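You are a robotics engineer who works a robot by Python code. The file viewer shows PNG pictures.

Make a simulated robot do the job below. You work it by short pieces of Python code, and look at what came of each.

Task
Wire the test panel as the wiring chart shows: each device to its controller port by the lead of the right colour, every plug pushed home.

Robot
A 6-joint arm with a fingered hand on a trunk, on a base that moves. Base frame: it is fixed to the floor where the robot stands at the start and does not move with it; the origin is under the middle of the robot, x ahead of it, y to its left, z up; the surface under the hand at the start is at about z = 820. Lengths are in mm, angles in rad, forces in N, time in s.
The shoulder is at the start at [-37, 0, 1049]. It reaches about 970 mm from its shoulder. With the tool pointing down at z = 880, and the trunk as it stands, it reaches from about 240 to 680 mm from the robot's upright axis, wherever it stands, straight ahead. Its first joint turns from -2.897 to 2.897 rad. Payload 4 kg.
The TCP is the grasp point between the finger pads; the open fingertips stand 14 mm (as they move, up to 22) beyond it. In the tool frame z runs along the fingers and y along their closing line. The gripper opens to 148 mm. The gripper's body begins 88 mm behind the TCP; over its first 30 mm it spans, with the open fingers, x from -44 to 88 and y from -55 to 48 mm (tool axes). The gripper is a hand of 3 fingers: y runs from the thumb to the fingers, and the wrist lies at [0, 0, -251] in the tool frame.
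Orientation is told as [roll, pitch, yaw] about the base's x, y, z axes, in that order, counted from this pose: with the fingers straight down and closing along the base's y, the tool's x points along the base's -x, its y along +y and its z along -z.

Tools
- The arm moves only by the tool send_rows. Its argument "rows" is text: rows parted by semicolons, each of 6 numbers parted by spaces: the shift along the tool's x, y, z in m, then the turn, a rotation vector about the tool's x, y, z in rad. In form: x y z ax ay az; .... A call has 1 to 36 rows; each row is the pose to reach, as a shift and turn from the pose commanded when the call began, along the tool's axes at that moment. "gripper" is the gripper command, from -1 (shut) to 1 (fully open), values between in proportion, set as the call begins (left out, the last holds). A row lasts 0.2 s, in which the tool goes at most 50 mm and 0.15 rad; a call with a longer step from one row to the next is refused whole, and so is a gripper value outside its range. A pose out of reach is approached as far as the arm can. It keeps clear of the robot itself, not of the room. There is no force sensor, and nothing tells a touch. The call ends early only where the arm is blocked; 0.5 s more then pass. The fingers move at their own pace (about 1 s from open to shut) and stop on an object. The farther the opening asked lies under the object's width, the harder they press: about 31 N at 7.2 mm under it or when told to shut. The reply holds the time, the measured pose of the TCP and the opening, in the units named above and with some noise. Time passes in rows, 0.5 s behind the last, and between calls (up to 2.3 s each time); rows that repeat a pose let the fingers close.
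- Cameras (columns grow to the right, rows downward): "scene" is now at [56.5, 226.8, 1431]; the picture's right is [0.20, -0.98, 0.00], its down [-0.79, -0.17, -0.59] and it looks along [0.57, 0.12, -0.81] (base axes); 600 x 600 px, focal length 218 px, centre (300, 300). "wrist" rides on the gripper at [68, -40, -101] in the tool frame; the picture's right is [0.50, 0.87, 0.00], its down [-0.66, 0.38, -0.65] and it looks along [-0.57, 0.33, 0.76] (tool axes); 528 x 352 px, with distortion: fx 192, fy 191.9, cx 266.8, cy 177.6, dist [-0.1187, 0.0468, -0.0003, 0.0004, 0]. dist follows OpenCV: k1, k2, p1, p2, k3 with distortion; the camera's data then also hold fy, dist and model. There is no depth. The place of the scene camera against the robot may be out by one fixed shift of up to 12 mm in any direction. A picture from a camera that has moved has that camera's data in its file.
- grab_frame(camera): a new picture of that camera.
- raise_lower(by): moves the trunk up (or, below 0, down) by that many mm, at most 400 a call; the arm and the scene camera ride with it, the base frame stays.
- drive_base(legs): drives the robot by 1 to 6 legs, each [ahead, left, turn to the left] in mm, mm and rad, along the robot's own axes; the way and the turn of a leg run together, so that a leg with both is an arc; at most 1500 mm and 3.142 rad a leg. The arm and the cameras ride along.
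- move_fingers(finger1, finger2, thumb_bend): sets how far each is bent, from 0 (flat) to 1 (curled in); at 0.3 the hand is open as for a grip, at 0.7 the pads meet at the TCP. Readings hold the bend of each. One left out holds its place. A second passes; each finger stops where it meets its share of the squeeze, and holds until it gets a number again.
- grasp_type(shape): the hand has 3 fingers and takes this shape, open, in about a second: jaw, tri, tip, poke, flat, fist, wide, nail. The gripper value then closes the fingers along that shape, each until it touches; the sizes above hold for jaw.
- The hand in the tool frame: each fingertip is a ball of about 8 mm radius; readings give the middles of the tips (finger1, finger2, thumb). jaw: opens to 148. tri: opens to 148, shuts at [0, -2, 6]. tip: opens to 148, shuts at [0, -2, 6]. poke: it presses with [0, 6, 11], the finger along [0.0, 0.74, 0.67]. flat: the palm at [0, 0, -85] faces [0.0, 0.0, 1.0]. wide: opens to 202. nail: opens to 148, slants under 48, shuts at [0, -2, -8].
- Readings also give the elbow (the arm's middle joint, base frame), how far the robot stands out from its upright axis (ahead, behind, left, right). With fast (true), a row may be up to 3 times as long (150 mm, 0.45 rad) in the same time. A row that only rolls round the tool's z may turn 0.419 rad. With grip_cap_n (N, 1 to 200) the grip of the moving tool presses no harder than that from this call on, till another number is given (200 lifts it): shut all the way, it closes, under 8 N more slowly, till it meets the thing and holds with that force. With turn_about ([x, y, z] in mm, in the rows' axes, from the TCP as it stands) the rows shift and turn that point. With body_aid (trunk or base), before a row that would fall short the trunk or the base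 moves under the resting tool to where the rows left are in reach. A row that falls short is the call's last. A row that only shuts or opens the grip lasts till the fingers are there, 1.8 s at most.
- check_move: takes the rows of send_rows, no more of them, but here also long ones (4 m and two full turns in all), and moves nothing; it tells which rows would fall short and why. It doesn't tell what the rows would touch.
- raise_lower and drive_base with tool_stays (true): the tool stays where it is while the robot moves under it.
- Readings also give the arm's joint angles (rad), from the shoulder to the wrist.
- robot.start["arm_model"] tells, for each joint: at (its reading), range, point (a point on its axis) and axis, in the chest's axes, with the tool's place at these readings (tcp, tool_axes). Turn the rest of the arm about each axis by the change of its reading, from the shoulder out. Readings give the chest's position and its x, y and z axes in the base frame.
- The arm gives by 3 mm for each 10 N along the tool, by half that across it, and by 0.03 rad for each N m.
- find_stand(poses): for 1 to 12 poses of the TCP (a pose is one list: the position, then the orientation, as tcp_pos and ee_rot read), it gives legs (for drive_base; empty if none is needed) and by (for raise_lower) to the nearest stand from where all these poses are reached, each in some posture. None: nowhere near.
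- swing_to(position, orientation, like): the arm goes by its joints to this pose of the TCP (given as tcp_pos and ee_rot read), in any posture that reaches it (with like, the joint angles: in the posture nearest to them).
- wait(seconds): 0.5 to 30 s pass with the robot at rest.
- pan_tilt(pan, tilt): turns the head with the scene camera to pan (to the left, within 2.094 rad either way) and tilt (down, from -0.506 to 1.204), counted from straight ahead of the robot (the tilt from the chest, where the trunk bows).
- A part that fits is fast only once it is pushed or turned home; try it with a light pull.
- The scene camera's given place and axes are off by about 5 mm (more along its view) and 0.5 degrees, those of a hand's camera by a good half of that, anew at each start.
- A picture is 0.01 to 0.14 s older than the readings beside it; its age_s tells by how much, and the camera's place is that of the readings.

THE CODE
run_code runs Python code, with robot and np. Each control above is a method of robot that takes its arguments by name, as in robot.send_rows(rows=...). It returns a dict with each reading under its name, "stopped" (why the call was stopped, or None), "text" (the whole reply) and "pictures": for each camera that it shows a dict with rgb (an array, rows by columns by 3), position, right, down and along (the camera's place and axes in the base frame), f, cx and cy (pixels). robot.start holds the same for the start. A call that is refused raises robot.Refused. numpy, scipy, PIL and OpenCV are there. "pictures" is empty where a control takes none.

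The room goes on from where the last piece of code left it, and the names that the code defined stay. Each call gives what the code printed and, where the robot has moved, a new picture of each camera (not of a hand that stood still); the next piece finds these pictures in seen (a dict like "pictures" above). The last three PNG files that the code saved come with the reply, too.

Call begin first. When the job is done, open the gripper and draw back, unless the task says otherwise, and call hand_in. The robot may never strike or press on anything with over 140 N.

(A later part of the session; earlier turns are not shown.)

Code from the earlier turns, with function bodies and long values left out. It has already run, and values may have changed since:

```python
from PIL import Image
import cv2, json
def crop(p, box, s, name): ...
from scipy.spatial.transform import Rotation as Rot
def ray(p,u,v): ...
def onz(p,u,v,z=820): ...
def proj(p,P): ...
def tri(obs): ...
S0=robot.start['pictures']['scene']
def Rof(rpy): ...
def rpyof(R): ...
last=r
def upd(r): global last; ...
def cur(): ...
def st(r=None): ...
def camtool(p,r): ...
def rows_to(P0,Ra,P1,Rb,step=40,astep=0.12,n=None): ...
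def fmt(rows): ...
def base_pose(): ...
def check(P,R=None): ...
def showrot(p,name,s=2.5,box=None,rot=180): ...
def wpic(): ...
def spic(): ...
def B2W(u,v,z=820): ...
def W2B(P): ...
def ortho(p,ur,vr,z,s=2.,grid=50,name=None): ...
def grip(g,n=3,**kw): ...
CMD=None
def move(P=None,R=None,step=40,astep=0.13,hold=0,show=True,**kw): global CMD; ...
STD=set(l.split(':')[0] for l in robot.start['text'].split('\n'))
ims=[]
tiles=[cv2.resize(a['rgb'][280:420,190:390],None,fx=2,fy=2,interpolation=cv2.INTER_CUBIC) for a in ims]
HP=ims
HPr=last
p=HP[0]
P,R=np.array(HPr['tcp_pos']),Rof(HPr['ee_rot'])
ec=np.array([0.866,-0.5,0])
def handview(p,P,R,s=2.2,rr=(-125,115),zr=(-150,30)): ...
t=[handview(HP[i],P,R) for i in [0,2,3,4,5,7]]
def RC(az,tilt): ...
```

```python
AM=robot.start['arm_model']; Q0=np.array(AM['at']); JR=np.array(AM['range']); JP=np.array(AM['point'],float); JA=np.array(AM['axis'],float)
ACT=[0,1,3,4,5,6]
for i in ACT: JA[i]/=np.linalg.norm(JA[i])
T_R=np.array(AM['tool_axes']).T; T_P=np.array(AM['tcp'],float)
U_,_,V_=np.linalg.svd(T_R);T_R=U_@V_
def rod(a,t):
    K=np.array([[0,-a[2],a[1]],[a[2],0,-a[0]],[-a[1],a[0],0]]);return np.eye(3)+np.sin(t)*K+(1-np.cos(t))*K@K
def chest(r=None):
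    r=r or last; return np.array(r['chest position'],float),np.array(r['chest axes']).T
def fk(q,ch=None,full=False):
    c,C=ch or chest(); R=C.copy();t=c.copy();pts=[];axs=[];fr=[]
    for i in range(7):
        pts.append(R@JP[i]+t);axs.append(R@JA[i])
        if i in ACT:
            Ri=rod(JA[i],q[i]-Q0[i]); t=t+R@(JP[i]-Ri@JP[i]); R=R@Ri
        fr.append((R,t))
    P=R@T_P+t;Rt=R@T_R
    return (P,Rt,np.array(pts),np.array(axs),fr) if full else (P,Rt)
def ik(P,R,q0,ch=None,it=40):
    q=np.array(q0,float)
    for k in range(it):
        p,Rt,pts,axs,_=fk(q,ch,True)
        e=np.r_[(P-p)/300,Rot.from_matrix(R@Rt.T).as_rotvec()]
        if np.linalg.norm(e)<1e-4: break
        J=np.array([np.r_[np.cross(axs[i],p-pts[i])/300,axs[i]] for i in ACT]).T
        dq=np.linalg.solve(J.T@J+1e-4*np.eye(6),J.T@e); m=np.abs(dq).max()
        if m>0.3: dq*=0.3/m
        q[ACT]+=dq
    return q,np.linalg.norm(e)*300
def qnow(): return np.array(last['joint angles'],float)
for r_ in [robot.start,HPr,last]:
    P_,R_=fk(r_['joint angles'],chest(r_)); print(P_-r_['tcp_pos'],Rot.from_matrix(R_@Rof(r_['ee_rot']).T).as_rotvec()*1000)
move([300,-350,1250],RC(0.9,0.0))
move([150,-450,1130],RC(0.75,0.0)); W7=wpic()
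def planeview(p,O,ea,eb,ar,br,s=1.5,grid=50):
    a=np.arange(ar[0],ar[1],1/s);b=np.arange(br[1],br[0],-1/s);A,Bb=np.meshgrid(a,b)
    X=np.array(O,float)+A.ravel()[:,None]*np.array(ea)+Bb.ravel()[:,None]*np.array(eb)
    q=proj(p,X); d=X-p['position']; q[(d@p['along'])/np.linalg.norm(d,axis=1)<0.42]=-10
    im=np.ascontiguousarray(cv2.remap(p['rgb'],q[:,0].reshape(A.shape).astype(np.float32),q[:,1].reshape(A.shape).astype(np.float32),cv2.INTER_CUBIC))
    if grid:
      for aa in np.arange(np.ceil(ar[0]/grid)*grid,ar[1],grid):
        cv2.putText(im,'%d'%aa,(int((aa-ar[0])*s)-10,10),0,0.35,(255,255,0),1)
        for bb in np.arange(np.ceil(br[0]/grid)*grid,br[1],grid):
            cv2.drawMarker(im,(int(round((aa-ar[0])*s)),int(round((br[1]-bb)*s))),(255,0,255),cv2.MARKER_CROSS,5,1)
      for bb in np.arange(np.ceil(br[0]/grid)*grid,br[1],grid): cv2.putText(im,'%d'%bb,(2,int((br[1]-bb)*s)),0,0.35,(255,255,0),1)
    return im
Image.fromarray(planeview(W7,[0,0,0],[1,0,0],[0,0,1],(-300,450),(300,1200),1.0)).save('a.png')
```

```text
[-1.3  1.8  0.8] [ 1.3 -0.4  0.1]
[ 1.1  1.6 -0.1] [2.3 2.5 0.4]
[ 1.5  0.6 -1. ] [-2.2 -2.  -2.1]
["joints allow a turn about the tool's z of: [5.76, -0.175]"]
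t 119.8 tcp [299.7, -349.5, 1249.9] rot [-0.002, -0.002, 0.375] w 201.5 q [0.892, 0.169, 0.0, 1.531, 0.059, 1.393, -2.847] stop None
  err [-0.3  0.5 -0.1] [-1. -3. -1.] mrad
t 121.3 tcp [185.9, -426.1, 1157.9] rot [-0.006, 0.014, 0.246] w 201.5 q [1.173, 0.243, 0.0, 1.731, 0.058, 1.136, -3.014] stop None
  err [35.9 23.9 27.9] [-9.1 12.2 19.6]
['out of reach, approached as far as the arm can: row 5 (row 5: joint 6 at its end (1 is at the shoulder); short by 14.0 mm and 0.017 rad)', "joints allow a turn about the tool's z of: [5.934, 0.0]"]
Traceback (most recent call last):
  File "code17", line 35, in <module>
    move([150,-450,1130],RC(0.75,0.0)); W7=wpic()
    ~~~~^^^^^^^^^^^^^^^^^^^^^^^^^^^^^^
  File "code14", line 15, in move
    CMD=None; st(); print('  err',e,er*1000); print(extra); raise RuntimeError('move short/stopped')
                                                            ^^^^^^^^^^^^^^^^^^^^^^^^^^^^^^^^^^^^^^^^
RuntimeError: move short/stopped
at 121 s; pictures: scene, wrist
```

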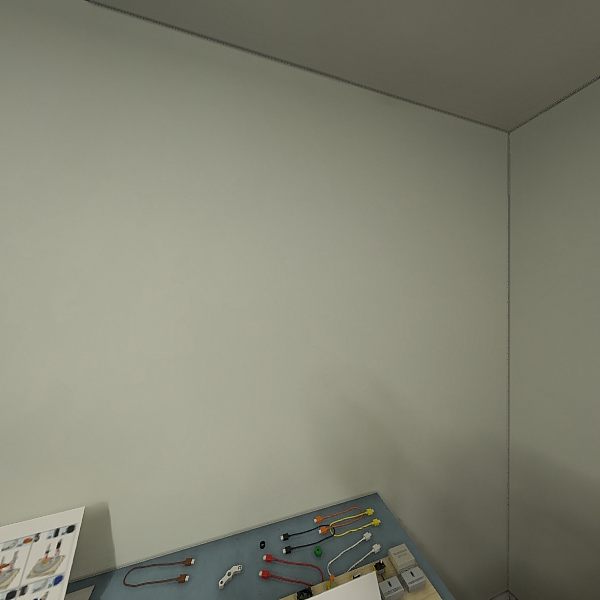

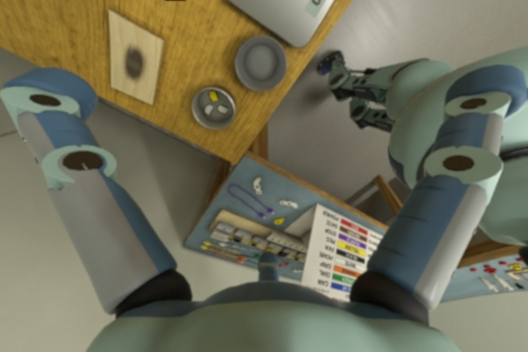

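```python
W7=seen['wrist']
def planeview(p,O,ea,eb,ar,br,s=1.5,grid=50):
    a=np.arange(ar[0],ar[1],1/s);b=np.arange(br[1],br[0],-1/s);A,Bb=np.meshgrid(a,b)
    X=np.array(O,float)+A.ravel()[:,None]*np.array(ea)+Bb.ravel()[:,None]*np.array(eb)
    q=proj(p,X); d=X-p['position']; q[(d@p['along'])/np.linalg.norm(d,axis=1)<0.42]=-10
    im=np.ascontiguousarray(cv2.remap(p['rgb'],q[:,0].reshape(A.shape).astype(np.float32),q[:,1].reshape(A.shape).astype(np.float32),cv2.INTER_CUBIC))
    if grid:
      for aa in np.arange(np.ceil(ar[0]/grid)*grid,ar[1],grid):
        cv2.putText(im,'%d'%aa,(int((aa-ar[0])*s)-10,10),0,0.35,(255,255,0),1)
        for bb in np.arange(np.ceil(br[0]/grid)*grid,br[1],grid):
            cv2.drawMarker(im,(int(round((aa-ar[0])*s)),int(round((br[1]-bb)*s))),(255,0,255),cv2.MARKER_CROSS,5,1)
      for bb in np.arange(np.ceil(br[0]/grid)*grid,br[1],grid): cv2.putText(im,'%d'%bb,(2,int((br[1]-bb)*s)),0,0.35,(255,255,0),1)
    return im
Image.fromarray(planeview(W7,[0,0,0],[1,0,0],[0,0,1],(-300,450),(200,1200),0.9)).save('a.png')
print(W7['position'], last['stands out'])
```

```text
[ 129.5 -479.7 1261.6] [278.0, 260.0, 345.0, 543.0]
at 121 s; pictures: a.png
```

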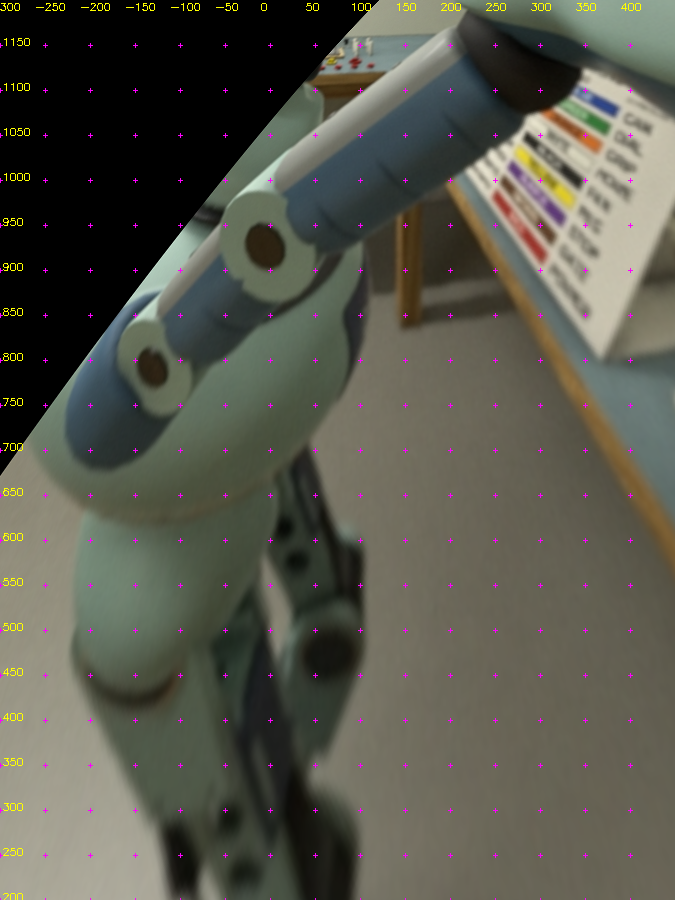

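```python
move([330,-300,1270],RC(0.3,0.0))
move([420,-60,1280],RC(0.0,0.0))
upd(robot.pan_tilt(pan=-0.3,tilt=1.0))
r=upd(robot.drive_base(legs=[[0,0,0.2],[130,0,0]])); CMD=None
print(r['text'])
```

```text
["joints allow a turn about the tool's z of: [5.061, -0.873]"]
t 122.9 tcp [329.3, -299.2, 1268.8] rot [-0.006, 0.007, -0.223] w 201.5 q [0.764, 0.126, 0.0, 1.529, 0.044, 1.438, -2.115] stop None
  err [-0.7  0.8 -1.2] [-4.  8.  1.] mrad
["joints allow a turn about the tool's z of: [4.189, -1.745]"]
t 124.8 tcp [418.1, -60.6, 1279.7] rot [0.0, 0.007, -0.521] w 201.5 q [0.147, 0.054, 0.0, 1.566, 0.01, 1.457, -1.197] stop None
  err [-1.9 -0.6 -0.3] [3. 6. 3.] mrad
t: 128.9
tcp_pos: [551.5, 52.3, 1279.1]
ee_rot: [-0.001, 0.006, -0.323]
width: 201.5
shape: wide
bend: [0.04, 0.04, 0.0]
fingertips: [[95.4, 54.9, -12.7], [-95.5, 54.6, -12.2], [0.1, -109.5, -13.0]]
joint angles: [0.15, 0.054, 0.0, 1.566, 0.012, 1.456, -1.201]
elbow: [203.4, 34.5, 1531.6]
trunk travel left (down, up): [-314.0, 2.0]
robot x, y, heading: [126.1, 28.4, 0.2]
stands out: [542.0, 260.0, 350.0, 260.0]
chest position: [92.1, 17.8, 1169.4]
chest axes: [[0.9774, 0.1987, -0.073], [-0.1992, 0.98, 0.0], [0.0715, 0.0145, 0.9973]]
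head pan, tilt: [-0.3, 1.0]
at 129 s; pictures: scene, wrist
```

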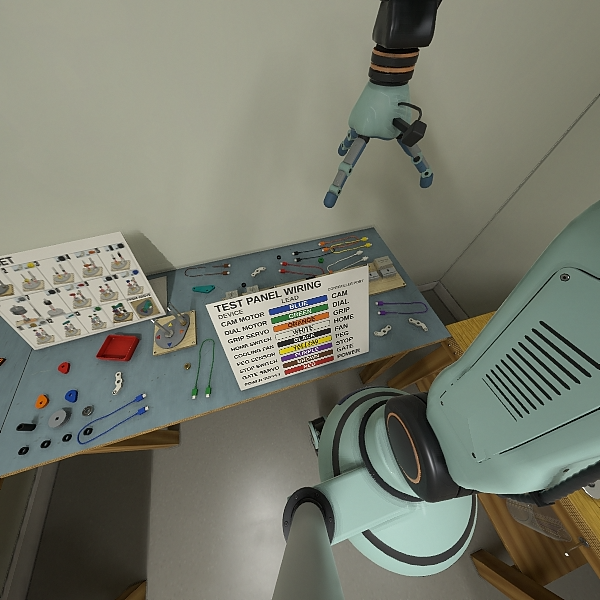

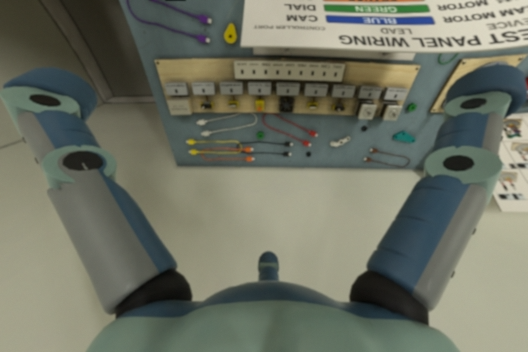

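```python
W8=seen['wrist']
ortho(W8,(420,960),(-450,560),820,1.5,name='a.png');
```

```text
at 129 s; pictures: a.png
```

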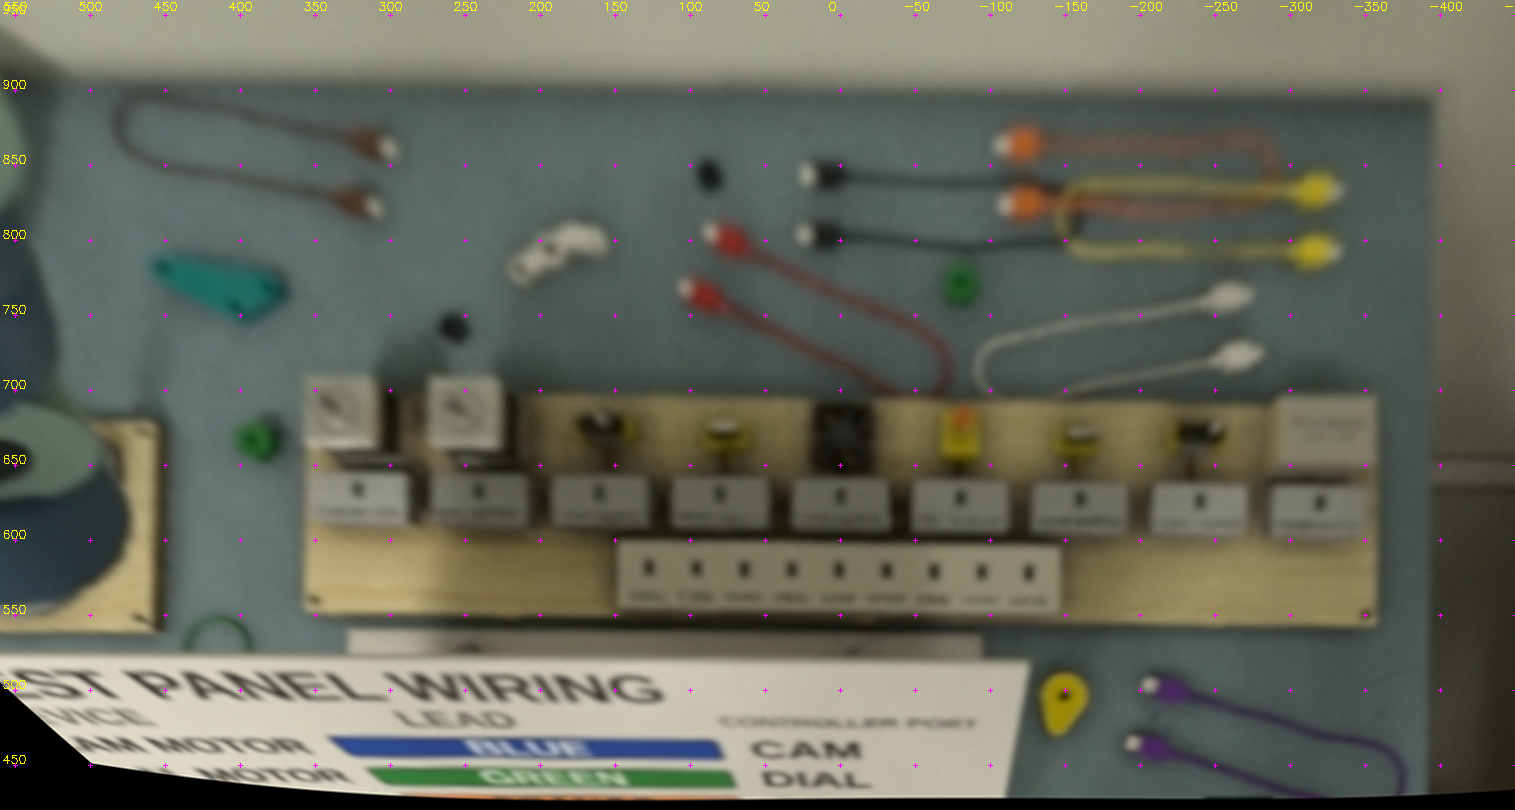

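```python
with np.printoptions(precision=4):
  for i in range(4):
    r=robot.grab_frame(camera='wrist'); p=r['pictures']['wrist']; print(p['position'],p['along'],p['right'],r.get('tcp_pos'),r.get('ee_rot'))
EC=np.array([np.sqrt(3)/2,-0.5,0]); EW=np.array([0.5,np.sqrt(3)/2,0]); EZ=np.array([0,0,1.])
FD=[np.array([np.sqrt(3)/2,0.5,0]),np.array([-np.sqrt(3)/2,0.5,0]),np.array([0,-1.,0])]
_b=[0,0.3,0.55,0.65,0.72,0.8,1.0]
_pip=np.array([[78,-54],[73,-50],[62,-43],[50,-39],[42,-38],[40,-38],[32,-38]]); _dip=np.array([[103,-29],[83,-15],[52,-7],[34,-5],[22,-6],[12,-11],[-5,-31]]); _tip=np.array([[113,-14],[82,6],[36,6],[17,6],[4.5,3.5],[-8,-8.5],[-21,-45]])
def hand_spheres(bend=(0.6,0.6,0.6)):
    S=[]
    for d,b in zip(FD,bend):
        g=lambda A: np.array([np.interp(b,_b,A[:,0]),np.interp(b,_b,A[:,1])])
        ch=[np.array([38,-90.]),g(_pip),g(_dip),g(_tip)]
        for a,c,n in zip(ch[:-1],ch[1:],(4,3,2)):
            for t in np.arange(1,n+1)/n:
                x=a+(c-a)*t; S.append([*(d*x[0]+EZ*x[1]),9.5,0])
        S[-1][3]=8; S[-1][4]=-1
        S.append([*(d*30+EZ*-103),23,1])
    S+=[[0,0,-118,40,1],[*(EC*88+EZ*-114),20,2],[*(EC*62+EZ*-118),12,2],[*(EC*80+EZ*-138),8,2],[0,0,-165,36,3],[0,0,-200,48,3]]
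    return np.array(S)
def arm_spheres(q,ch=None,bend=(0.6,0.6,0.6)):
    P,R,pts,axs,fr=fk(q,ch,True); H=hand_spheres(bend)
    S=[np.c_[P+H[:,:3]@R.T,H[:,3:]]]
    w=pts[5]; f0=pts[4]-axs[4]*100
    S.append(np.array([[*(w+axs[5]*s),43,4] for s in (-14,14)]))
    S.append(np.array([[*(w+(f0-w)*t),44+22*t,5] for t in np.linspace(0.1,0.95,12)]))
    S.append(np.array([[*(pts[3]+axs[3]*s),62,6] for s in (-25,25)]))
    S.append(np.array([[*(pts[1]+(pts[3]-pts[1])*t),68,7] for t in np.linspace(0.1,0.9,9)]))
    return np.vstack(S)
def overlay(p,S,s=1.5):
    im=cv2.resize(p['rgb'],None,fx=s,fy=s)
    for x in S:
        d=x[:3]-p['position']; n=d/np.linalg.norm(d); a=np.cross(n,[0,0,1.]);a/=np.linalg.norm(a);b=np.cross(n,a)
        t=np.linspace(0,6.29,30)[:,None]; X=x[:3]+x[3]*(a*np.cos(t)+b*np.sin(t))
        if ((X-p['position'])@p['along']).min()<20: continue
        cv2.polylines(im,[(proj(p,X)*s).astype(np.int32)],True,(255,0,0),1)
    return im
Image.fromarray(np.hstack([overlay(HP[3],arm_spheres(HPr['joint angles'],chest(HPr),(0.63,0.65,0.63)),1.3),overlay(S0,arm_spheres(robot.start['joint angles'],chest(robot.start),(0.3,0.3,0.3)),1.3)])).save('a.png')
```

```text
[ 474.6   34.9 1383.2] [ 0.636   0.1325 -0.7602] [-0.2013  0.9795  0.0023] None None
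[ 474.6   34.9 1383.2] [ 0.636   0.1325 -0.7602] [-0.2013  0.9795  0.0023] None None
[ 474.6   34.9 1383.2] [ 0.636   0.1325 -0.7602] [-0.2013  0.9795  0.0023] None None
[ 474.6   34.9 1383.2] [ 0.636   0.1325 -0.7602] [-0.2013  0.9795  0.0023] None None
at 129 s; pictures: a.png
```

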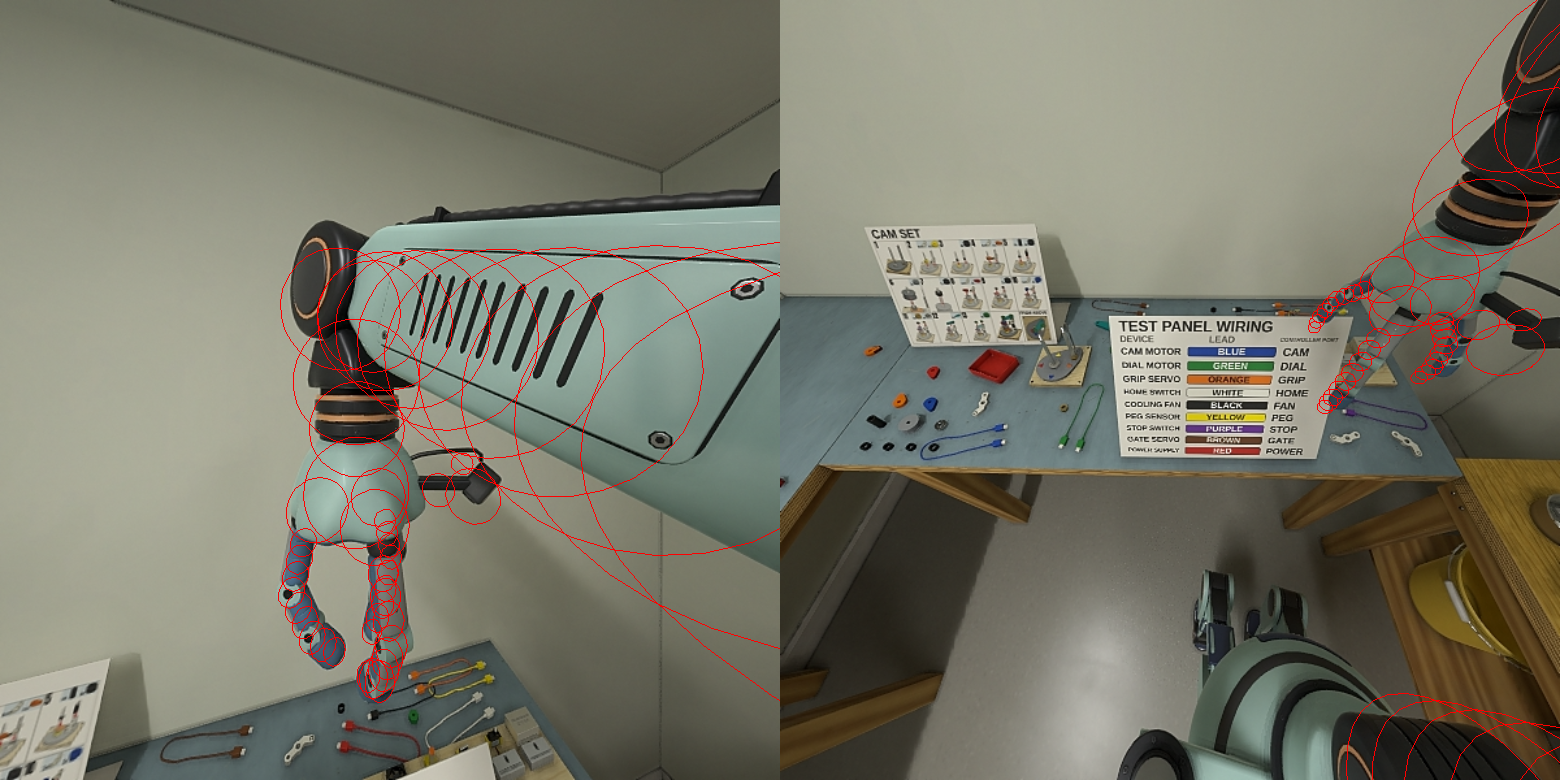

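```python
TH=0.19
RBW=lambda: Rot.from_rotvec([0,0,TH]).as_matrix()
def Bw(p): return RBW()@np.array(p,float)
def RB(az,tilt=0,side=0):
    """az, tilt in degrees, bench frame; tilt>0: camera on the low side. side: lean about the look azimuth"""
    a=np.radians(az)+TH
    R=RC(a,np.radians(tilt))
    return Rot.from_rotvec(np.array([np.cos(a),np.sin(a),0])*np.radians(side)).as_matrix()@R
def sdbox(X,lo,hi):
    d=np.maximum(np.array(lo)-X,X-np.array(hi)); return np.linalg.norm(np.maximum(d,0),axis=1)+np.minimum(d.max(1),0)
def sdslant(X,u0,v0,v1,L=299,th=4):
    a=np.array([0.5,0,0.866]);n=np.array([0.866,0,-0.5]);Y=X-np.array([u0,0,820])
    return sdbox(np.c_[Y@a,Y[:,1],Y@n],[0,v0,-1],[L,v1,th])
BOX={'table':([316,-395,780],[900,1700,820]),'wall':([898,-2000,0],[1000,2000,3000]),
 'board':([541,-358,820],[694,358,831]),'ctrl':([548,-143,820],[594,150,850]),'devs':([598,-345,820],[636,338,850]),
 'motors':([645,205,820],[695,345,895]),'psu':([645,-345,820],[692,-275,870]),'small':([645,-275,820],[692,205,865]),
 'strut1':([400,-20,820],[470,-4,990]),'strut1b':([470,-20,820],[530,-4,910]),'strut2':([400,232,820],[470,250,990]),'strut2b':([470,232,820],[530,250,910]),
 'camstand':([530,450,820],[690,600,960]),'camchart':([640,560,820],[900,1050,1090]),'rbench':([-1500,-1100,780],[360,-400,900])}
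def clear(S):
    X=W2B(S[:,:3]); out={}
    for k,(lo,hi) in BOX.items(): out[k]=sdbox(X,lo,hi)-S[:,3]
    out['chart']=sdslant(X,341,-98,328)-S[:,3]
    return out
PART={-1:'tip',0:'finger',1:'palm',2:'cam',3:'link',4:'wrist',5:'forearm',6:'elbow',7:'upper'}
def worst(q,ch=None,bend=(0.6,0.6,0.6),skip=(),parts=None):
    S=arm_spheres(q,ch,bend)
    if parts is not None: S=S[np.isin(S[:,4],parts)]
    o=clear(S); k=min((k for k in o if k not in skip),key=lambda k:o[k].min()); i=o[k].argmin()
    return round(float(o[k][i]),1),k,PART[int(S[i,4])]
def jmargin(q): return min(min(q[i]-JR[i,0],JR[i,1]-q[i]) for i in ACT)
def sols(P,R,ch=None):
    c,C=ch or chest(); w=C.T@(P-R[:,2]*251-c)-JP[1]; q1=-np.arctan2(w[1],w[0]); out=[]
    for q5,q6 in [(0,1.0),(1.3,1.0),(-1.3,1.0),(0,-1.0),(1.3,-1),(-1.3,-1)]:
        for q7 in (-1.5,1.5):
            q,e=ik(P,R,[q1,0.6,0,1.5,q5,q6,q7],ch)
            if e>1: continue
            q=(q+np.pi)%(2*np.pi)-np.pi
            if q[3]>0.12 and abs(q[0]-q1)<1 and not any(np.abs(q-o).max()<0.05 for o in out): out.append(q)
    return out
def chat(u,v,dth=0):
    c,C=chest(); x,y,h=last['robot x, y, heading']; Rz=Rot.from_rotvec([0,0,TH+dth-h]).as_matrix()
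    return Rz@(c-np.array([x,y,0]))+Bw([u,v,0]),Rz@C
def pose(pb,R,off=(9,6)): return Bw(pb)-R@(EC*off[0]+EZ*off[1])
with np.printoptions(precision=2):
  for ru in (165,):
    ch=chat(ru,0)
    for nm,R in dict(c2right=RB(90,45),c1right=RB(-90,-45),c2left=RB(-90,45),c1left=RB(90,-45),vert=RB(-90,0)).items():
        for pb in ([572,120,868],[572,0,868],[572,-120,868],[622,310,868],[622,-310,868]):
            for q in sols(pose(pb,R),R,ch):
                if q[5]>0 or jmargin(q)>0: print(ru,nm,pb,q,round(jmargin(q),2),worst(q,ch,parts=[3,4,5,6,7]))
```

```text
165 c2right [572, 120, 868] [0.12 0.78 0.   2.08 1.26 0.84 2.37] 0.48 (25.8, 'chart', 'wrist')
165 c2right [572, 120, 868] [ 0.12  0.78  0.    2.08 -1.89 -0.84 -0.77] 0.48 (25.8, 'chart', 'wrist')
165 c2right [572, 0, 868] [0.39 0.81 0.   1.98 0.98 0.95 2.41] 0.59 (52.5, 'chart', 'forearm')
165 c2right [572, 0, 868] [ 0.39  0.81  0.    1.98 -2.16 -0.95 -0.73] 0.59 (52.5, 'chart', 'forearm')
165 c2right [572, -120, 868] [0.61 0.89 0.   1.76 0.75 1.1  2.46] 0.54 (111.6, 'devs', 'link')
165 c2right [572, -120, 868] [ 0.61  0.89  0.    1.76 -2.39 -1.1  -0.68] 0.47 (111.6, 'devs', 'link')
165 c2right [622, 310, 868] [-0.29  0.85  0.    1.85  1.45  0.73  2.64] 0.36 (64.9, 'chart', 'forearm')
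165 c2right [622, 310, 868] [-0.29  0.85  0.    1.85 -1.69 -0.73 -0.5 ] 0.72 (64.9, 'chart', 'forearm')
165 c2right [622, -310, 868] [0.8  1.24 0.   0.94 0.56 1.56 2.66] 0.35 (114.2, 'psu', 'link')
165 c2right [622, -310, 868] [ 0.8   1.24  0.    0.94 -2.58 -1.56 -0.49] 0.28 (114.2, 'psu', 'link')
165 c1right [572, 120, 868] [ 0.15  0.81  0.    2.06  1.24  0.84 -0.79] 0.5 (23.3, 'chart', 'forearm')
165 c1right [572, 120, 868] [ 0.15  0.81  0.    2.06 -1.9  -0.84  2.35] 0.5 (23.3, 'chart', 'forearm')
165 c1right [572, 0, 868] [ 0.41  0.85  0.    1.95  0.97  0.95 -0.75] 0.62 (58.4, 'chart', 'forearm')
165 c1right [572, 0, 868] [ 0.41  0.85  0.    1.95 -2.17 -0.95  2.4 ] 0.61 (58.3, 'chart', 'forearm')
165 c1right [572, -120, 868] [ 0.63  0.93  0.    1.72  0.74  1.11 -0.69] 0.84 (99.1, 'devs', 'link')
165 c1right [572, -120, 868] [ 0.63  0.93  0.    1.72 -2.4  -1.11  2.46] 0.46 (99.1, 'devs', 'link')
165 c1right [622, 310, 868] [-0.26  0.88  0.    1.85  1.46  0.74 -0.55] 0.72 (57.2, 'motors', 'link')
165 c1right [622, 310, 868] [-0.26  0.88  0.    1.85 -1.68 -0.74  2.6 ] 0.41 (57.2, 'motors', 'link')
165 c1right [622, -310, 868] [ 0.81  1.3   0.    0.84  0.55  1.59 -0.48] 0.42 (111.4, 'psu', 'link')
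165 c1right [622, -310, 868] [ 0.81  1.3   0.    0.84 -2.59 -1.59  2.66] 0.27 (111.4, 'psu', 'link')
165 c2left [572, 120, 868] [-0.62  0.9   0.    1.75 -0.74  1.11  1.72] 0.82 (19.3, 'chart', 'forearm')
165 c2left [572, 120, 868] [-0.62  0.9   0.    1.75  2.4  -1.11 -1.42] 0.46 (19.3, 'chart', 'forearm')
165 c2left [572, 0, 868] [-0.4   0.82  0.    1.97 -0.97  0.95  1.78] 0.6 (24.2, 'chart', 'forearm')
165 c2left [572, 0, 868] [-0.4   0.82  0.    1.97  2.18 -0.95 -1.37] 0.6 (24.1, 'chart', 'forearm')
165 c2left [572, -120, 868] [-0.14  0.78  0.    2.08 -1.24  0.85  1.81] 0.49 (25.8, 'chart', 'forearm')
165 c2left [572, -120, 868] [-0.14  0.78  0.    2.08  1.9  -0.85 -1.33] 0.49 (25.8, 'chart', 'forearm')
165 c2left [622, 310, 868] [-0.81  1.26  0.    0.9  -0.56  1.58  1.53] 0.43 (7.5, 'camstand', 'link')
165 c2left [622, 310, 868] [-0.81  1.25  0.    0.9   2.59 -1.58 -1.62] 0.28 (7.5, 'camstand', 'link')
165 c2left [622, -310, 868] [ 0.27  0.85  0.    1.85 -1.45  0.74  1.56] 0.71 (68.3, 'chart', 'forearm')
165 c2left [622, -310, 868] [ 0.27  0.85  0.    1.85  1.69 -0.74 -1.58] 0.71 (68.3, 'chart', 'forearm')
165 c1left [572, 120, 868] [-0.64  0.94  0.    1.71 -0.73  1.12 -1.41] 0.86 (14.3, 'chart', 'forearm')
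165 c1left [572, 120, 868] [-0.64  0.94  0.    1.71  2.41 -1.12  1.73] 0.45 (14.3, 'chart', 'forearm')
165 c1left [572, 0, 868] [-0.43  0.85  0.    1.94 -0.95  0.96 -1.35] 0.63 (19.7, 'chart', 'forearm')
165 c1left [572, 0, 868] [-0.43  0.85  0.    1.94  2.19 -0.96  1.79] 0.63 (19.6, 'chart', 'forearm')
165 c1left [572, -120, 868] [-0.17  0.81  0.    2.06 -1.23  0.85 -1.3 ] 0.51 (23.1, 'chart', 'forearm')
165 c1left [572, -120, 868] [-0.17  0.81  0.    2.06  1.91 -0.85  1.84] 0.51 (23.1, 'chart', 'forearm')
165 c1left [622, 310, 868] [-0.82  1.32  0.    0.8  -0.55  1.62 -1.63] 0.39 (-10.1, 'camstand', 'link')
165 c1left [622, 310, 868] [-0.82  1.32  0.    0.8   2.59 -1.62  1.52] 0.27 (-10.1, 'camstand', 'link')
165 c1left [622, -310, 868] [ 0.25  0.87  0.    1.85 -1.45  0.74 -1.54] 0.71 (62.3, 'chart', 'forearm')
165 c1left [622, -310, 868] [ 0.25  0.87  0.    1.86  1.69 -0.74  1.6 ] 0.71 (62.3, 'chart', 'forearm')
165 vert [572, 120, 868] [-0.27  0.62  0.    2.08 -0.05  0.37  0.84] 0.48 (30.1, 'chart', 'link')
165 vert [572, 0, 868] [0.01 0.59 0.   2.13 0.   0.34 0.51] 0.43 (30.1, 'chart', 'link')
165 vert [572, -120, 868] [0.29 0.62 0.   2.07 0.06 0.38 0.18] 0.49 (36.0, 'chart', 'link')
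165 vert [622, 310, 868] [-0.58  0.82  0.    1.6  -0.07  0.66  1.15] 0.96 (80.1, 'chart', 'link')
165 vert [622, -310, 868] [ 0.6   0.83  0.    1.58  0.07  0.67 -0.12] 0.99 (134.6, 'psu', 'link')
at 129 s; pictures: none, as the robot has not moved
```

```python
r=upd(robot.drive_base(legs=[[35,0,-0.01]])); CMD=None; print(r['robot x, y, heading'],r['stopped'])
def simpath(poses,q=None,start=None,bend=None,ch=None,skip=(),step=15,astep=0.06):
    q=qnow() if q is None else np.array(q); P0,Ra=start or base_pose(); bend=bend if bend is not None else last['bend']
    wm=(1e9,);jm=9;dq=0
    for P,R in poses:
        for row in rows_to(P0,Ra,P,R,step,astep):
            qn,e=ik(P0+Ra@row[:3]*1000,Ra@Rot.from_rotvec(row[3:]).as_matrix(),q,ch)
            if e>1: return dict(ok=False,why='reach',q=qn,clear=wm,jm=jm)
            dq=max(dq,np.abs(qn-q).max()); q=qn; jm=min(jm,jmargin(q)); w=worst(q,ch,bend,skip)
            if w[0]<wm[0]: wm=w
        P0,Ra=P,R
    return dict(ok=jm>0.02 and dq<0.5,why='',q=q,clear=wm,jm=round(jm,2),dq=round(dq,2))
def go(P=None,R=None,margin=12,skip=(),**kw):
    P0,Ra=base_pose(); R=Ra if R is None else R; P=P0 if P is None else np.array(P,float)
    s=simpath([(P,R)],skip=skip)
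    if not s['ok'] or s['clear'][0]<margin: raise RuntimeError('path check: %s'%s)
    return move(P,R,**kw)
STD|={"joints allow a turn about the tool's z of"}
upd(robot.grasp_type(shape='jaw')); grip(0.2)
go(Bw([640,0,1180]),RB(0,0)); go(None,RB(-90,0))
V=[]
def snap(tag=None):
    p=wpic(); p=dict(p); p['r']={k:v for k,v in last.items() if k not in('pictures','text')}; p['tag']=tag; V.append(p); return p
go(Bw([600,60,1000]),RB(-90,-15)); snap()
go(Bw([590,60,900]),RB(-90,-25)); p=snap()
ortho(p,(530,700),(-80,220),850,4,grid=20,name='a.png');
```

```text
[162.3, 34.5, 0.194] None
t 134.5 tcp [626.8, 119.8, 1178.7] rot [-0.004, 0.006, -0.329] w 89.7 q [0.007, 0.225, 0.0, 1.628, 0.002, 1.223, -1.056] stop None
  err [-1.7 -1.1 -1.3] [-2.  7.  5.] mrad
t 137.4 tcp [626.8, 118.8, 1179.9] rot [-0.004, -0.002, -1.902] w 89.7 q [0.005, 0.22, 0.0, 1.63, 0.0, 1.222, 0.518] stop None
  err [-1.7 -2.1 -0.1] [-1.  4.  2.] mrad
t 138.8 tcp [576.9, 171.5, 1000.6] rot [-0.135, 0.224, -1.919] w 89.8 q [0.017, 0.375, 0.0, 2.019, 0.4, 0.723, 0.199] stop None
  err [-1.  -0.7  0.6] [-1.  2.  1.] mrad
t 139.8 tcp [566.4, 170.1, 899.6] rot [-0.231, 0.37, -1.946] w 89.8 q [0.11, 0.616, 0.0, 2.061, 0.82, 0.618, -0.319] stop None
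  err [-1.7 -0.2 -0.4] [-4.  3.  3.] mrad
at 140 s; pictures: scene, wrist, a.png
```

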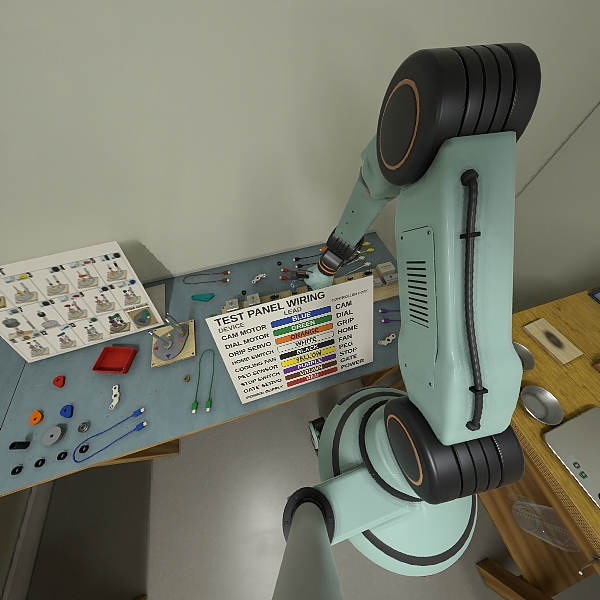

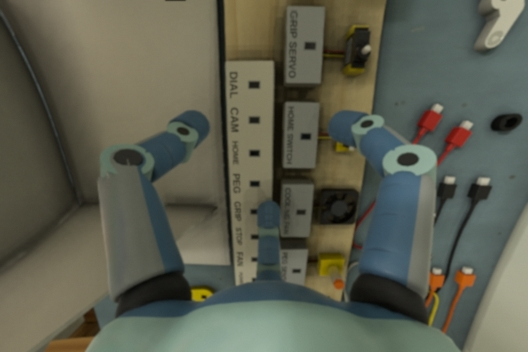

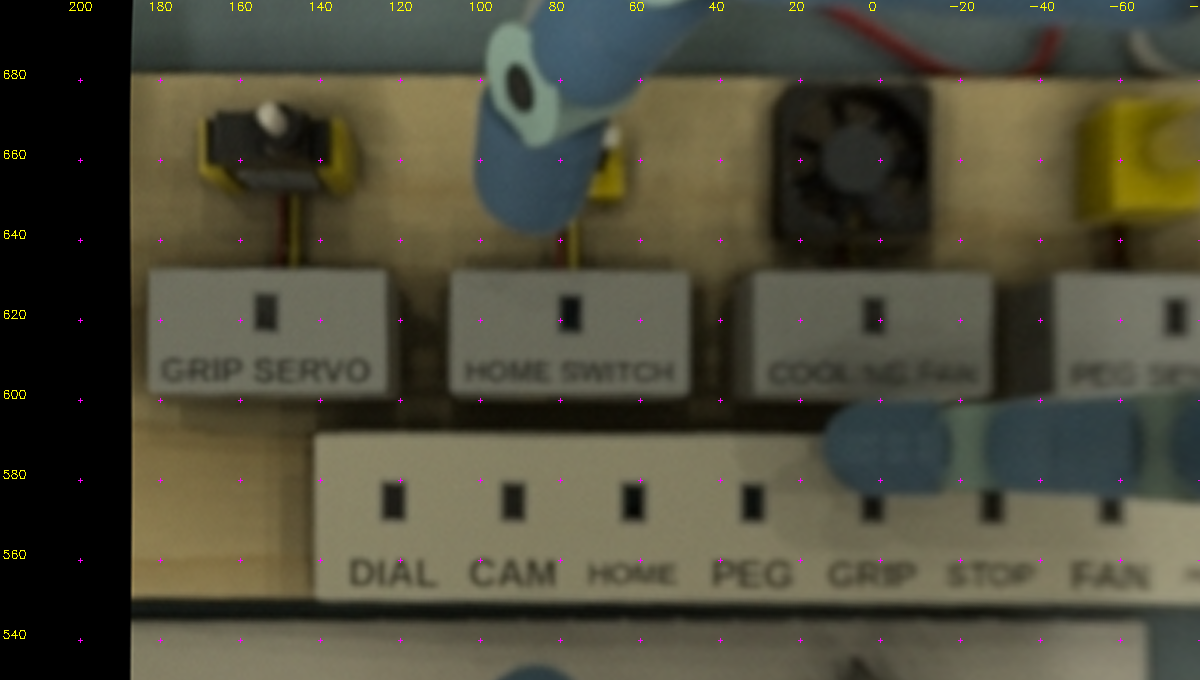

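```python
def look(pb,R,**kw):
    go(Bw(pb),R,show=False,hold=2,**kw); return snap()
pa=look([595,-110,900],RB(-90,-25))
pb_=look([610,-290,915],RB(-90,-25))
look([610,-200,940],RB(-90,10))
look([610,-100,930],RB(-135,-15))
look([620,-60,940],RB(-180,-10))
look([630,60,930],RB(-180,-25))
look([620,150,950],RB(-130,-20))
pc=look([620,240,935],RB(-90,-25))
look([620,120,960],RB(-90,15))
Image.fromarray(np.vstack([ortho(pc,(535,650),(50,370),850,4,grid=20),ortho(pa,(535,650),(-260,60),850,4,grid=20),ortho(pb_,(535,650),(-400,-80),850,4,grid=20)])).save('a.png')
```

```text
Traceback (most recent call last):
  File "code24", line 4, in <module>
    pa=look([595,-110,900],RB(-90,-25))
  File "code24", line 3, in look
    go(Bw(pb),R,show=False,hold=2,**kw); return snap()
    ~~^^^^^^^^^^^^^^^^^^^^^^^^^^^^^^^^^
  File "code23", line 17, in go
    if not s['ok'] or s['clear'][0]<margin: raise RuntimeError('path check: %s'%s)
                                            ^^^^^^^^^^^^^^^^^^^^^^^^^^^^^^^^^^^^^^
RuntimeError: path check: {'ok': np.True_, 'why': '', 'q': array([ 0.5,  0.7,  0. ,  1.9,  0.6,  0.8, -0.4]), 'clear': (3.9, 'strut1b', 'finger'), 'jm': np.float64(0.52), 'dq': np.float64(0.03)}
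at 140 s; pictures: none, as the robot has not moved
```

```python
look([615,60,905],RB(-90,-25))
pa=look([615,-110,905],RB(-90,-25))
pb_=look([615,-290,920],RB(-90,-25))
look([615,-200,940],RB(-90,10))
look([620,-100,930],RB(-135,-15))
look([630,-60,940],RB(-180,-10))
look([640,60,930],RB(-180,-5))
look([630,150,950],RB(-130,-20))
pc=look([625,240,935],RB(-90,-25))
look([630,120,960],RB(-90,15))
Image.fromarray(np.vstack([ortho(pc,(535,650),(50,370),850,4,grid=20),ortho(pa,(535,650),(-260,60),850,4,grid=20),ortho(pb_,(535,650),(-400,-80),850,4,grid=20)])).save('a.png')
```

```text
at 156 s; pictures: scene, wrist, a.png
```

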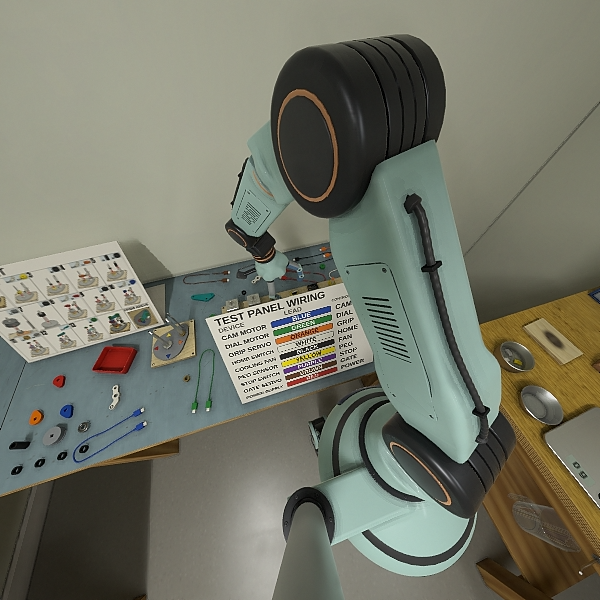

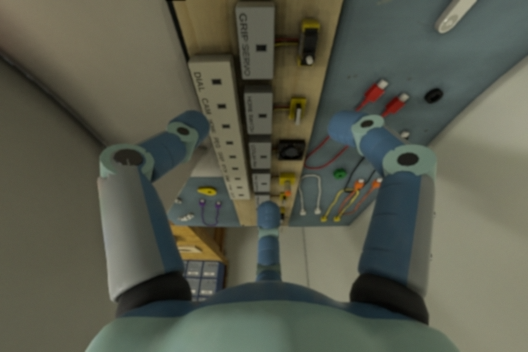

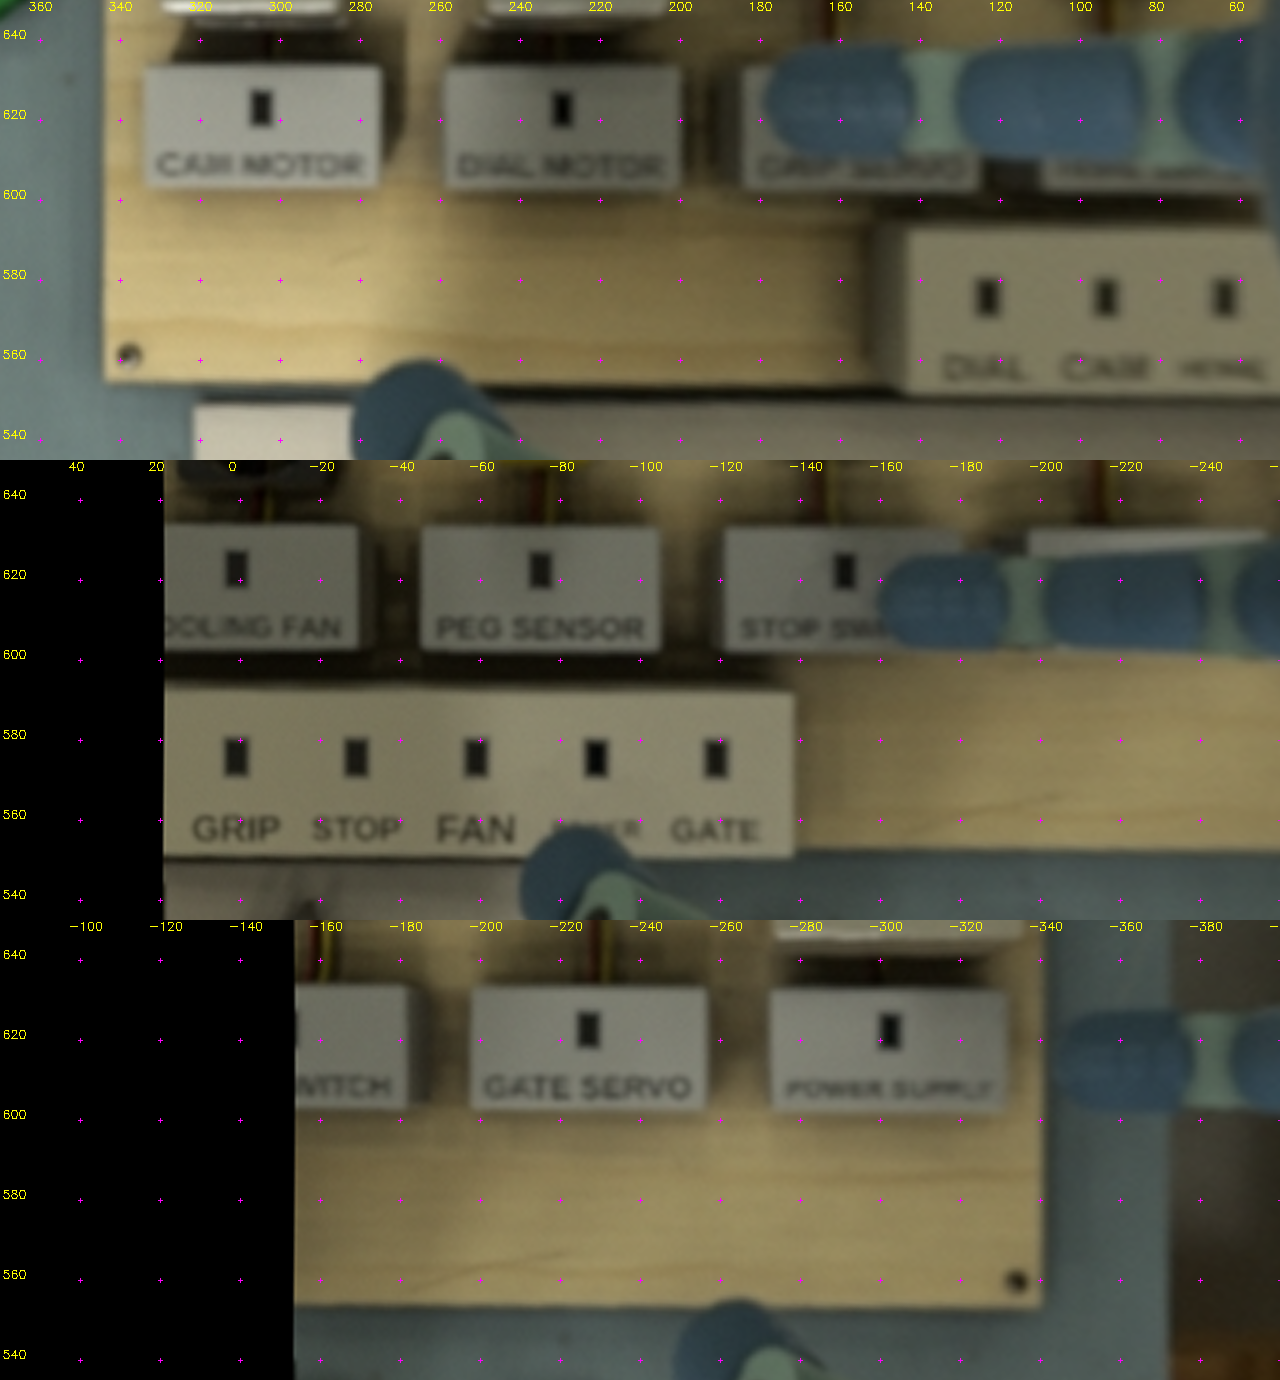

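```python
from scipy.optimize import least_squares
from scipy import ndimage as ndi
CT=['DIAL','CAM','HOME','PEG','GRIP','STOP','FAN','POWER','GATE']; DV=['CAM','DIAL','GRIP','HOME','FAN','PEG','STOP','GATE','POWER']
SOCK={}
for i,n in enumerate(CT): SOCK['c'+n]=np.array([575,121-30*i,850.])
for i,n in enumerate(DV): SOCK['d'+n]=np.array([622.5,305-76*i,850.])
def patch(p,c,h=9,s=5):
    return ortho(p,(c[0]-h,c[0]+h),(c[1]-h,c[1]+h),c[2],s,grid=0)
def findsock(p,c,h=9,s=5):
    q=proj(p,Bw(c))
    if not(12<q[0]<516 and 12<q[1]<280) or (Bw(c)-p['position'])@p['along']<30: return None
    c=np.array(c,float)
    for it in range(2):
        im=patch(p,c,h,s).astype(float); g=im.mean(2); n=g.shape[0]
        ring=np.r_[g[:4].ravel(),g[-4:].ravel(),g[:,:4].ravel(),g[:,-4:].ravel()]; bg=np.median(ring); lo=g[n//4:-n//4,n//4:-n//4].min()
        if lo>0.65*bg: return None
        m=g<(bg+lo)/2; lab,k=ndi.label(m); 
        if k==0: return None
        cs=ndi.center_of_mass(m,lab,range(1,k+1)); j=np.argmin([np.hypot(a-n/2,b-n/2) for a,b in cs]); mm=lab==j+1; A=mm.sum()/s/s
        c[0]+=h-cs[j][0]/s; c[1]+=h-cs[j][1]/s
    if not 35<A<75 or np.percentile(ring,5)<0.72*bg: return None
    ys,xs=np.nonzero(mm)
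    return c,A,(ys.std()*12**.5/s,xs.std()*12**.5/s)
OBS=[]
for i,p in enumerate(V):
    for k,c in SOCK.items():
        if np.linalg.norm(Bw(c)-p['position'])>270: continue
        f=findsock(p,c)
        if f: OBS.append((i,k,proj(p,Bw(f[0])),f))
print(len(OBS),[sum(o[0]==i for o in OBS) for i in range(len(V))], np.median([o[3][2] for o in OBS],0))
ct=[camtool(p,p['r']) for p in V]
with np.printoptions(precision=3):
    print(np.mean([c[0] for c in ct],0),np.std([c[0] for c in ct],0)); MR=Rot.from_matrix([c[1] for c in ct]).mean(); print(MR.as_matrix(),(MR.inv()*Rot.from_matrix([c[1] for c in ct])).as_rotvec().std(0)*1000)
def corr(p,d):
    Rm=np.stack([p['right'],p['down'],p['along']],1); u,_,vt=np.linalg.svd(Rm); Rm=u@vt
    o=dict(p); o['position']=p['position']+Rm@d[:3]; Rn=Rm@Rot.from_rotvec(d[3:6]/1000).as_matrix()
    o['right'],o['down'],o['along']=Rn.T; return o
def sockmodel(x):
    o={};c,s=np.cos(x[2]/1000),np.sin(x[2]/1000)
    for i,n in enumerate(CT): a,b=0,(120-30*i)*x[6]; o['c'+n]=np.array([x[0]+c*a-s*b,x[1]+s*a+c*b,x[3]])
    for i,n in enumerate(DV): a,b=x[5],(304-76*i)*x[7]; o['d'+n]=np.array([x[0]+c*a-s*b,x[1]+s*a+c*b,x[4]])
    return o
def res(x):
    M=sockmodel(x[6:]); cv=[corr(p,x[:6]) for p in V]
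    return np.concatenate([proj(cv[i],Bw(M[k]))-q for i,k,q,_ in OBS]+[x[:3]/3*0.3,x[3:6]/5*0.3])
s=least_squares(res,np.r_[np.zeros(6),575,1,0,850,850,47,1,1],loss='soft_l1',f_scale=0.4)
with np.printoptions(precision=3):
    print(s.x); rr=s.fun[:-6].reshape(-1,2); print(rr.std(0)); print(np.sqrt(np.diag(np.linalg.inv(s.jac.T@s.jac)))*rr.std())
    for i in range(len(V)): print(i,rr[[o[0]==i for o in OBS]].mean(0),rr[[o[0]==i for o in OBS]].std(0))
```

```text
67 [0, 8, 10, 7, 2, 3, 10, 7, 8, 5, 2, 5] [8.5 5.2]
[  68.845  -39.922 -102.992] [0.759 1.012 0.857]
[[ 0.5   -0.655 -0.566]
 [ 0.866  0.378  0.327]
 [-0.    -0.654  0.757]] [0.847 1.059 1.062]
[ -0.759   0.711  -3.3    -7.159  -3.173  -4.932 573.851   0.373  -0.828 852.577 852.624  47.118   1.002   1.   ]
[0.515 0.414]
[0.783 0.763 0.445 3.465 3.313 1.649 0.221 0.187 0.721 0.455 0.485 0.185 0.002 0.001]
code26:50: RuntimeWarning: Mean of empty slice.
  for i in range(len(V)): print(i,rr[[o[0]==i for o in OBS]].mean(0),rr[[o[0]==i for o in OBS]].std(0))
numpy/_core/_methods.py:136: RuntimeWarning: invalid value encountered in divide
  ret = um.true_divide(
numpy/_core/_methods.py:222: RuntimeWarning: Degrees of freedom <= 0 for slice
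  ret = _var(a, axis=axis, dtype=dtype, out=out, ddof=ddof,
numpy/_core/_methods.py:180: RuntimeWarning: invalid value encountered in divide
  arrmean = um.true_divide(arrmean, div, out=arrmean,
numpy/_core/_methods.py:211: RuntimeWarning: invalid value encountered in divide
  ret = um.true_divide(
0 [nan nan] [nan nan]
1 [ 0.895 -0.018] [0.126 0.275]
2 [-0.113  0.744] [0.104 0.122]
3 [-0.013 -0.483] [0.057 0.07 ]
4 [-0.145 -0.26 ] [0.    0.174]
5 [-0.729 -0.326] [0.246 0.164]
6 [0.596 0.083] [0.197 0.097]
7 [ 0.127 -0.295] [0.091 0.112]
8 [-0.525  0.289] [0.258 0.077]
9 [-0.44  -0.242] [0.238 0.163]
10 [-0.078 -0.577] [0.108 0.253]
11 [-0.445  0.02 ] [0.097 0.187]
at 156 s; pictures: none, as the robot has not moved
```

```python
DC=s.x[:6].copy(); SOCK=sockmodel(s.x[6:])
look([615,60,905],RB(-90,-25))
with np.printoptions(precision=3):
  for i in range(10):
    r=upd(robot.wait(seconds=0.5)); p=wpic(); f=findsock(p,SOCK['cCAM'])
    print(r['tcp_pos'],r['ee_rot'],p['position'],p['along']*100,proj(p,Bw(f[0])),r['chest position'],r['joint angles'])
```

```text
[591.3, 176.0, 906.0] [-0.226, 0.377, -1.949] [ 586.8  201.2 1031. ] [  5.37 -26.7  -96.22] [226.75  120.931] [124.7, 26.0, 1169.9] [0.106, 0.635, 0.0, 1.983, 0.784, 0.653, -0.258]
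[591.3, 176.0, 906.0] [-0.226, 0.377, -1.949] [ 586.8  201.2 1031. ] [  5.37 -26.71 -96.22] [226.735 120.936] [124.7, 25.9, 1169.9] [0.106, 0.635, 0.0, 1.983, 0.782, 0.653, -0.258]
[591.3, 176.0, 906.0] [-0.226, 0.377, -1.949] [ 586.8  201.2 1031. ] [  5.37 -26.71 -96.22] [226.701 120.911] [124.7, 25.9, 1169.9] [0.106, 0.635, 0.0, 1.983, 0.782, 0.653, -0.258]
[591.3, 176.0, 906.0] [-0.226, 0.377, -1.949] [ 586.8  201.2 1031. ] [  5.37 -26.71 -96.22] [226.741 120.91 ] [124.7, 25.9, 1169.9] [0.106, 0.635, 0.0, 1.983, 0.782, 0.653, -0.258]
[591.3, 176.0, 906.0] [-0.226, 0.377, -1.949] [ 586.8  201.2 1031. ] [  5.37 -26.71 -96.22] [226.698 120.899] [124.7, 25.9, 1169.9] [0.106, 0.635, 0.0, 1.983, 0.782, 0.653, -0.258]
[591.3, 176.0, 906.0] [-0.226, 0.377, -1.949] [ 586.8  201.2 1031. ] [  5.37 -26.71 -96.22] [226.716 120.905] [124.7, 25.9, 1169.9] [0.106, 0.635, 0.0, 1.983, 0.782, 0.653, -0.258]
[591.3, 176.0, 906.0] [-0.226, 0.377, -1.949] [ 586.8  201.2 1031. ] [  5.37 -26.71 -96.22] [226.708 120.906] [124.7, 25.9, 1169.9] [0.106, 0.635, 0.0, 1.983, 0.782, 0.653, -0.258]
[591.3, 176.0, 906.0] [-0.226, 0.377, -1.949] [ 586.8  201.2 1031. ] [  5.37 -26.71 -96.22] [226.702 120.907] [124.7, 25.9, 1169.9] [0.106, 0.635, 0.0, 1.983, 0.782, 0.653, -0.258]
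[591.3, 176.0, 906.0] [-0.226, 0.377, -1.949] [ 586.8  201.2 1031. ] [  5.37 -26.71 -96.22] [226.703 120.912] [124.7, 25.9, 1169.9] [0.106, 0.635, 0.0, 1.983, 0.782, 0.653, -0.258]
[591.3, 176.0, 906.0] [-0.226, 0.377, -1.949] [ 586.8  201.2 1031. ] [  5.37 -26.71 -96.22] [226.707 120.898] [124.7, 25.9, 1169.9] [0.106, 0.635, 0.0, 1.983, 0.782, 0.653, -0.258]
at 163 s; pictures: scene, wrist
```

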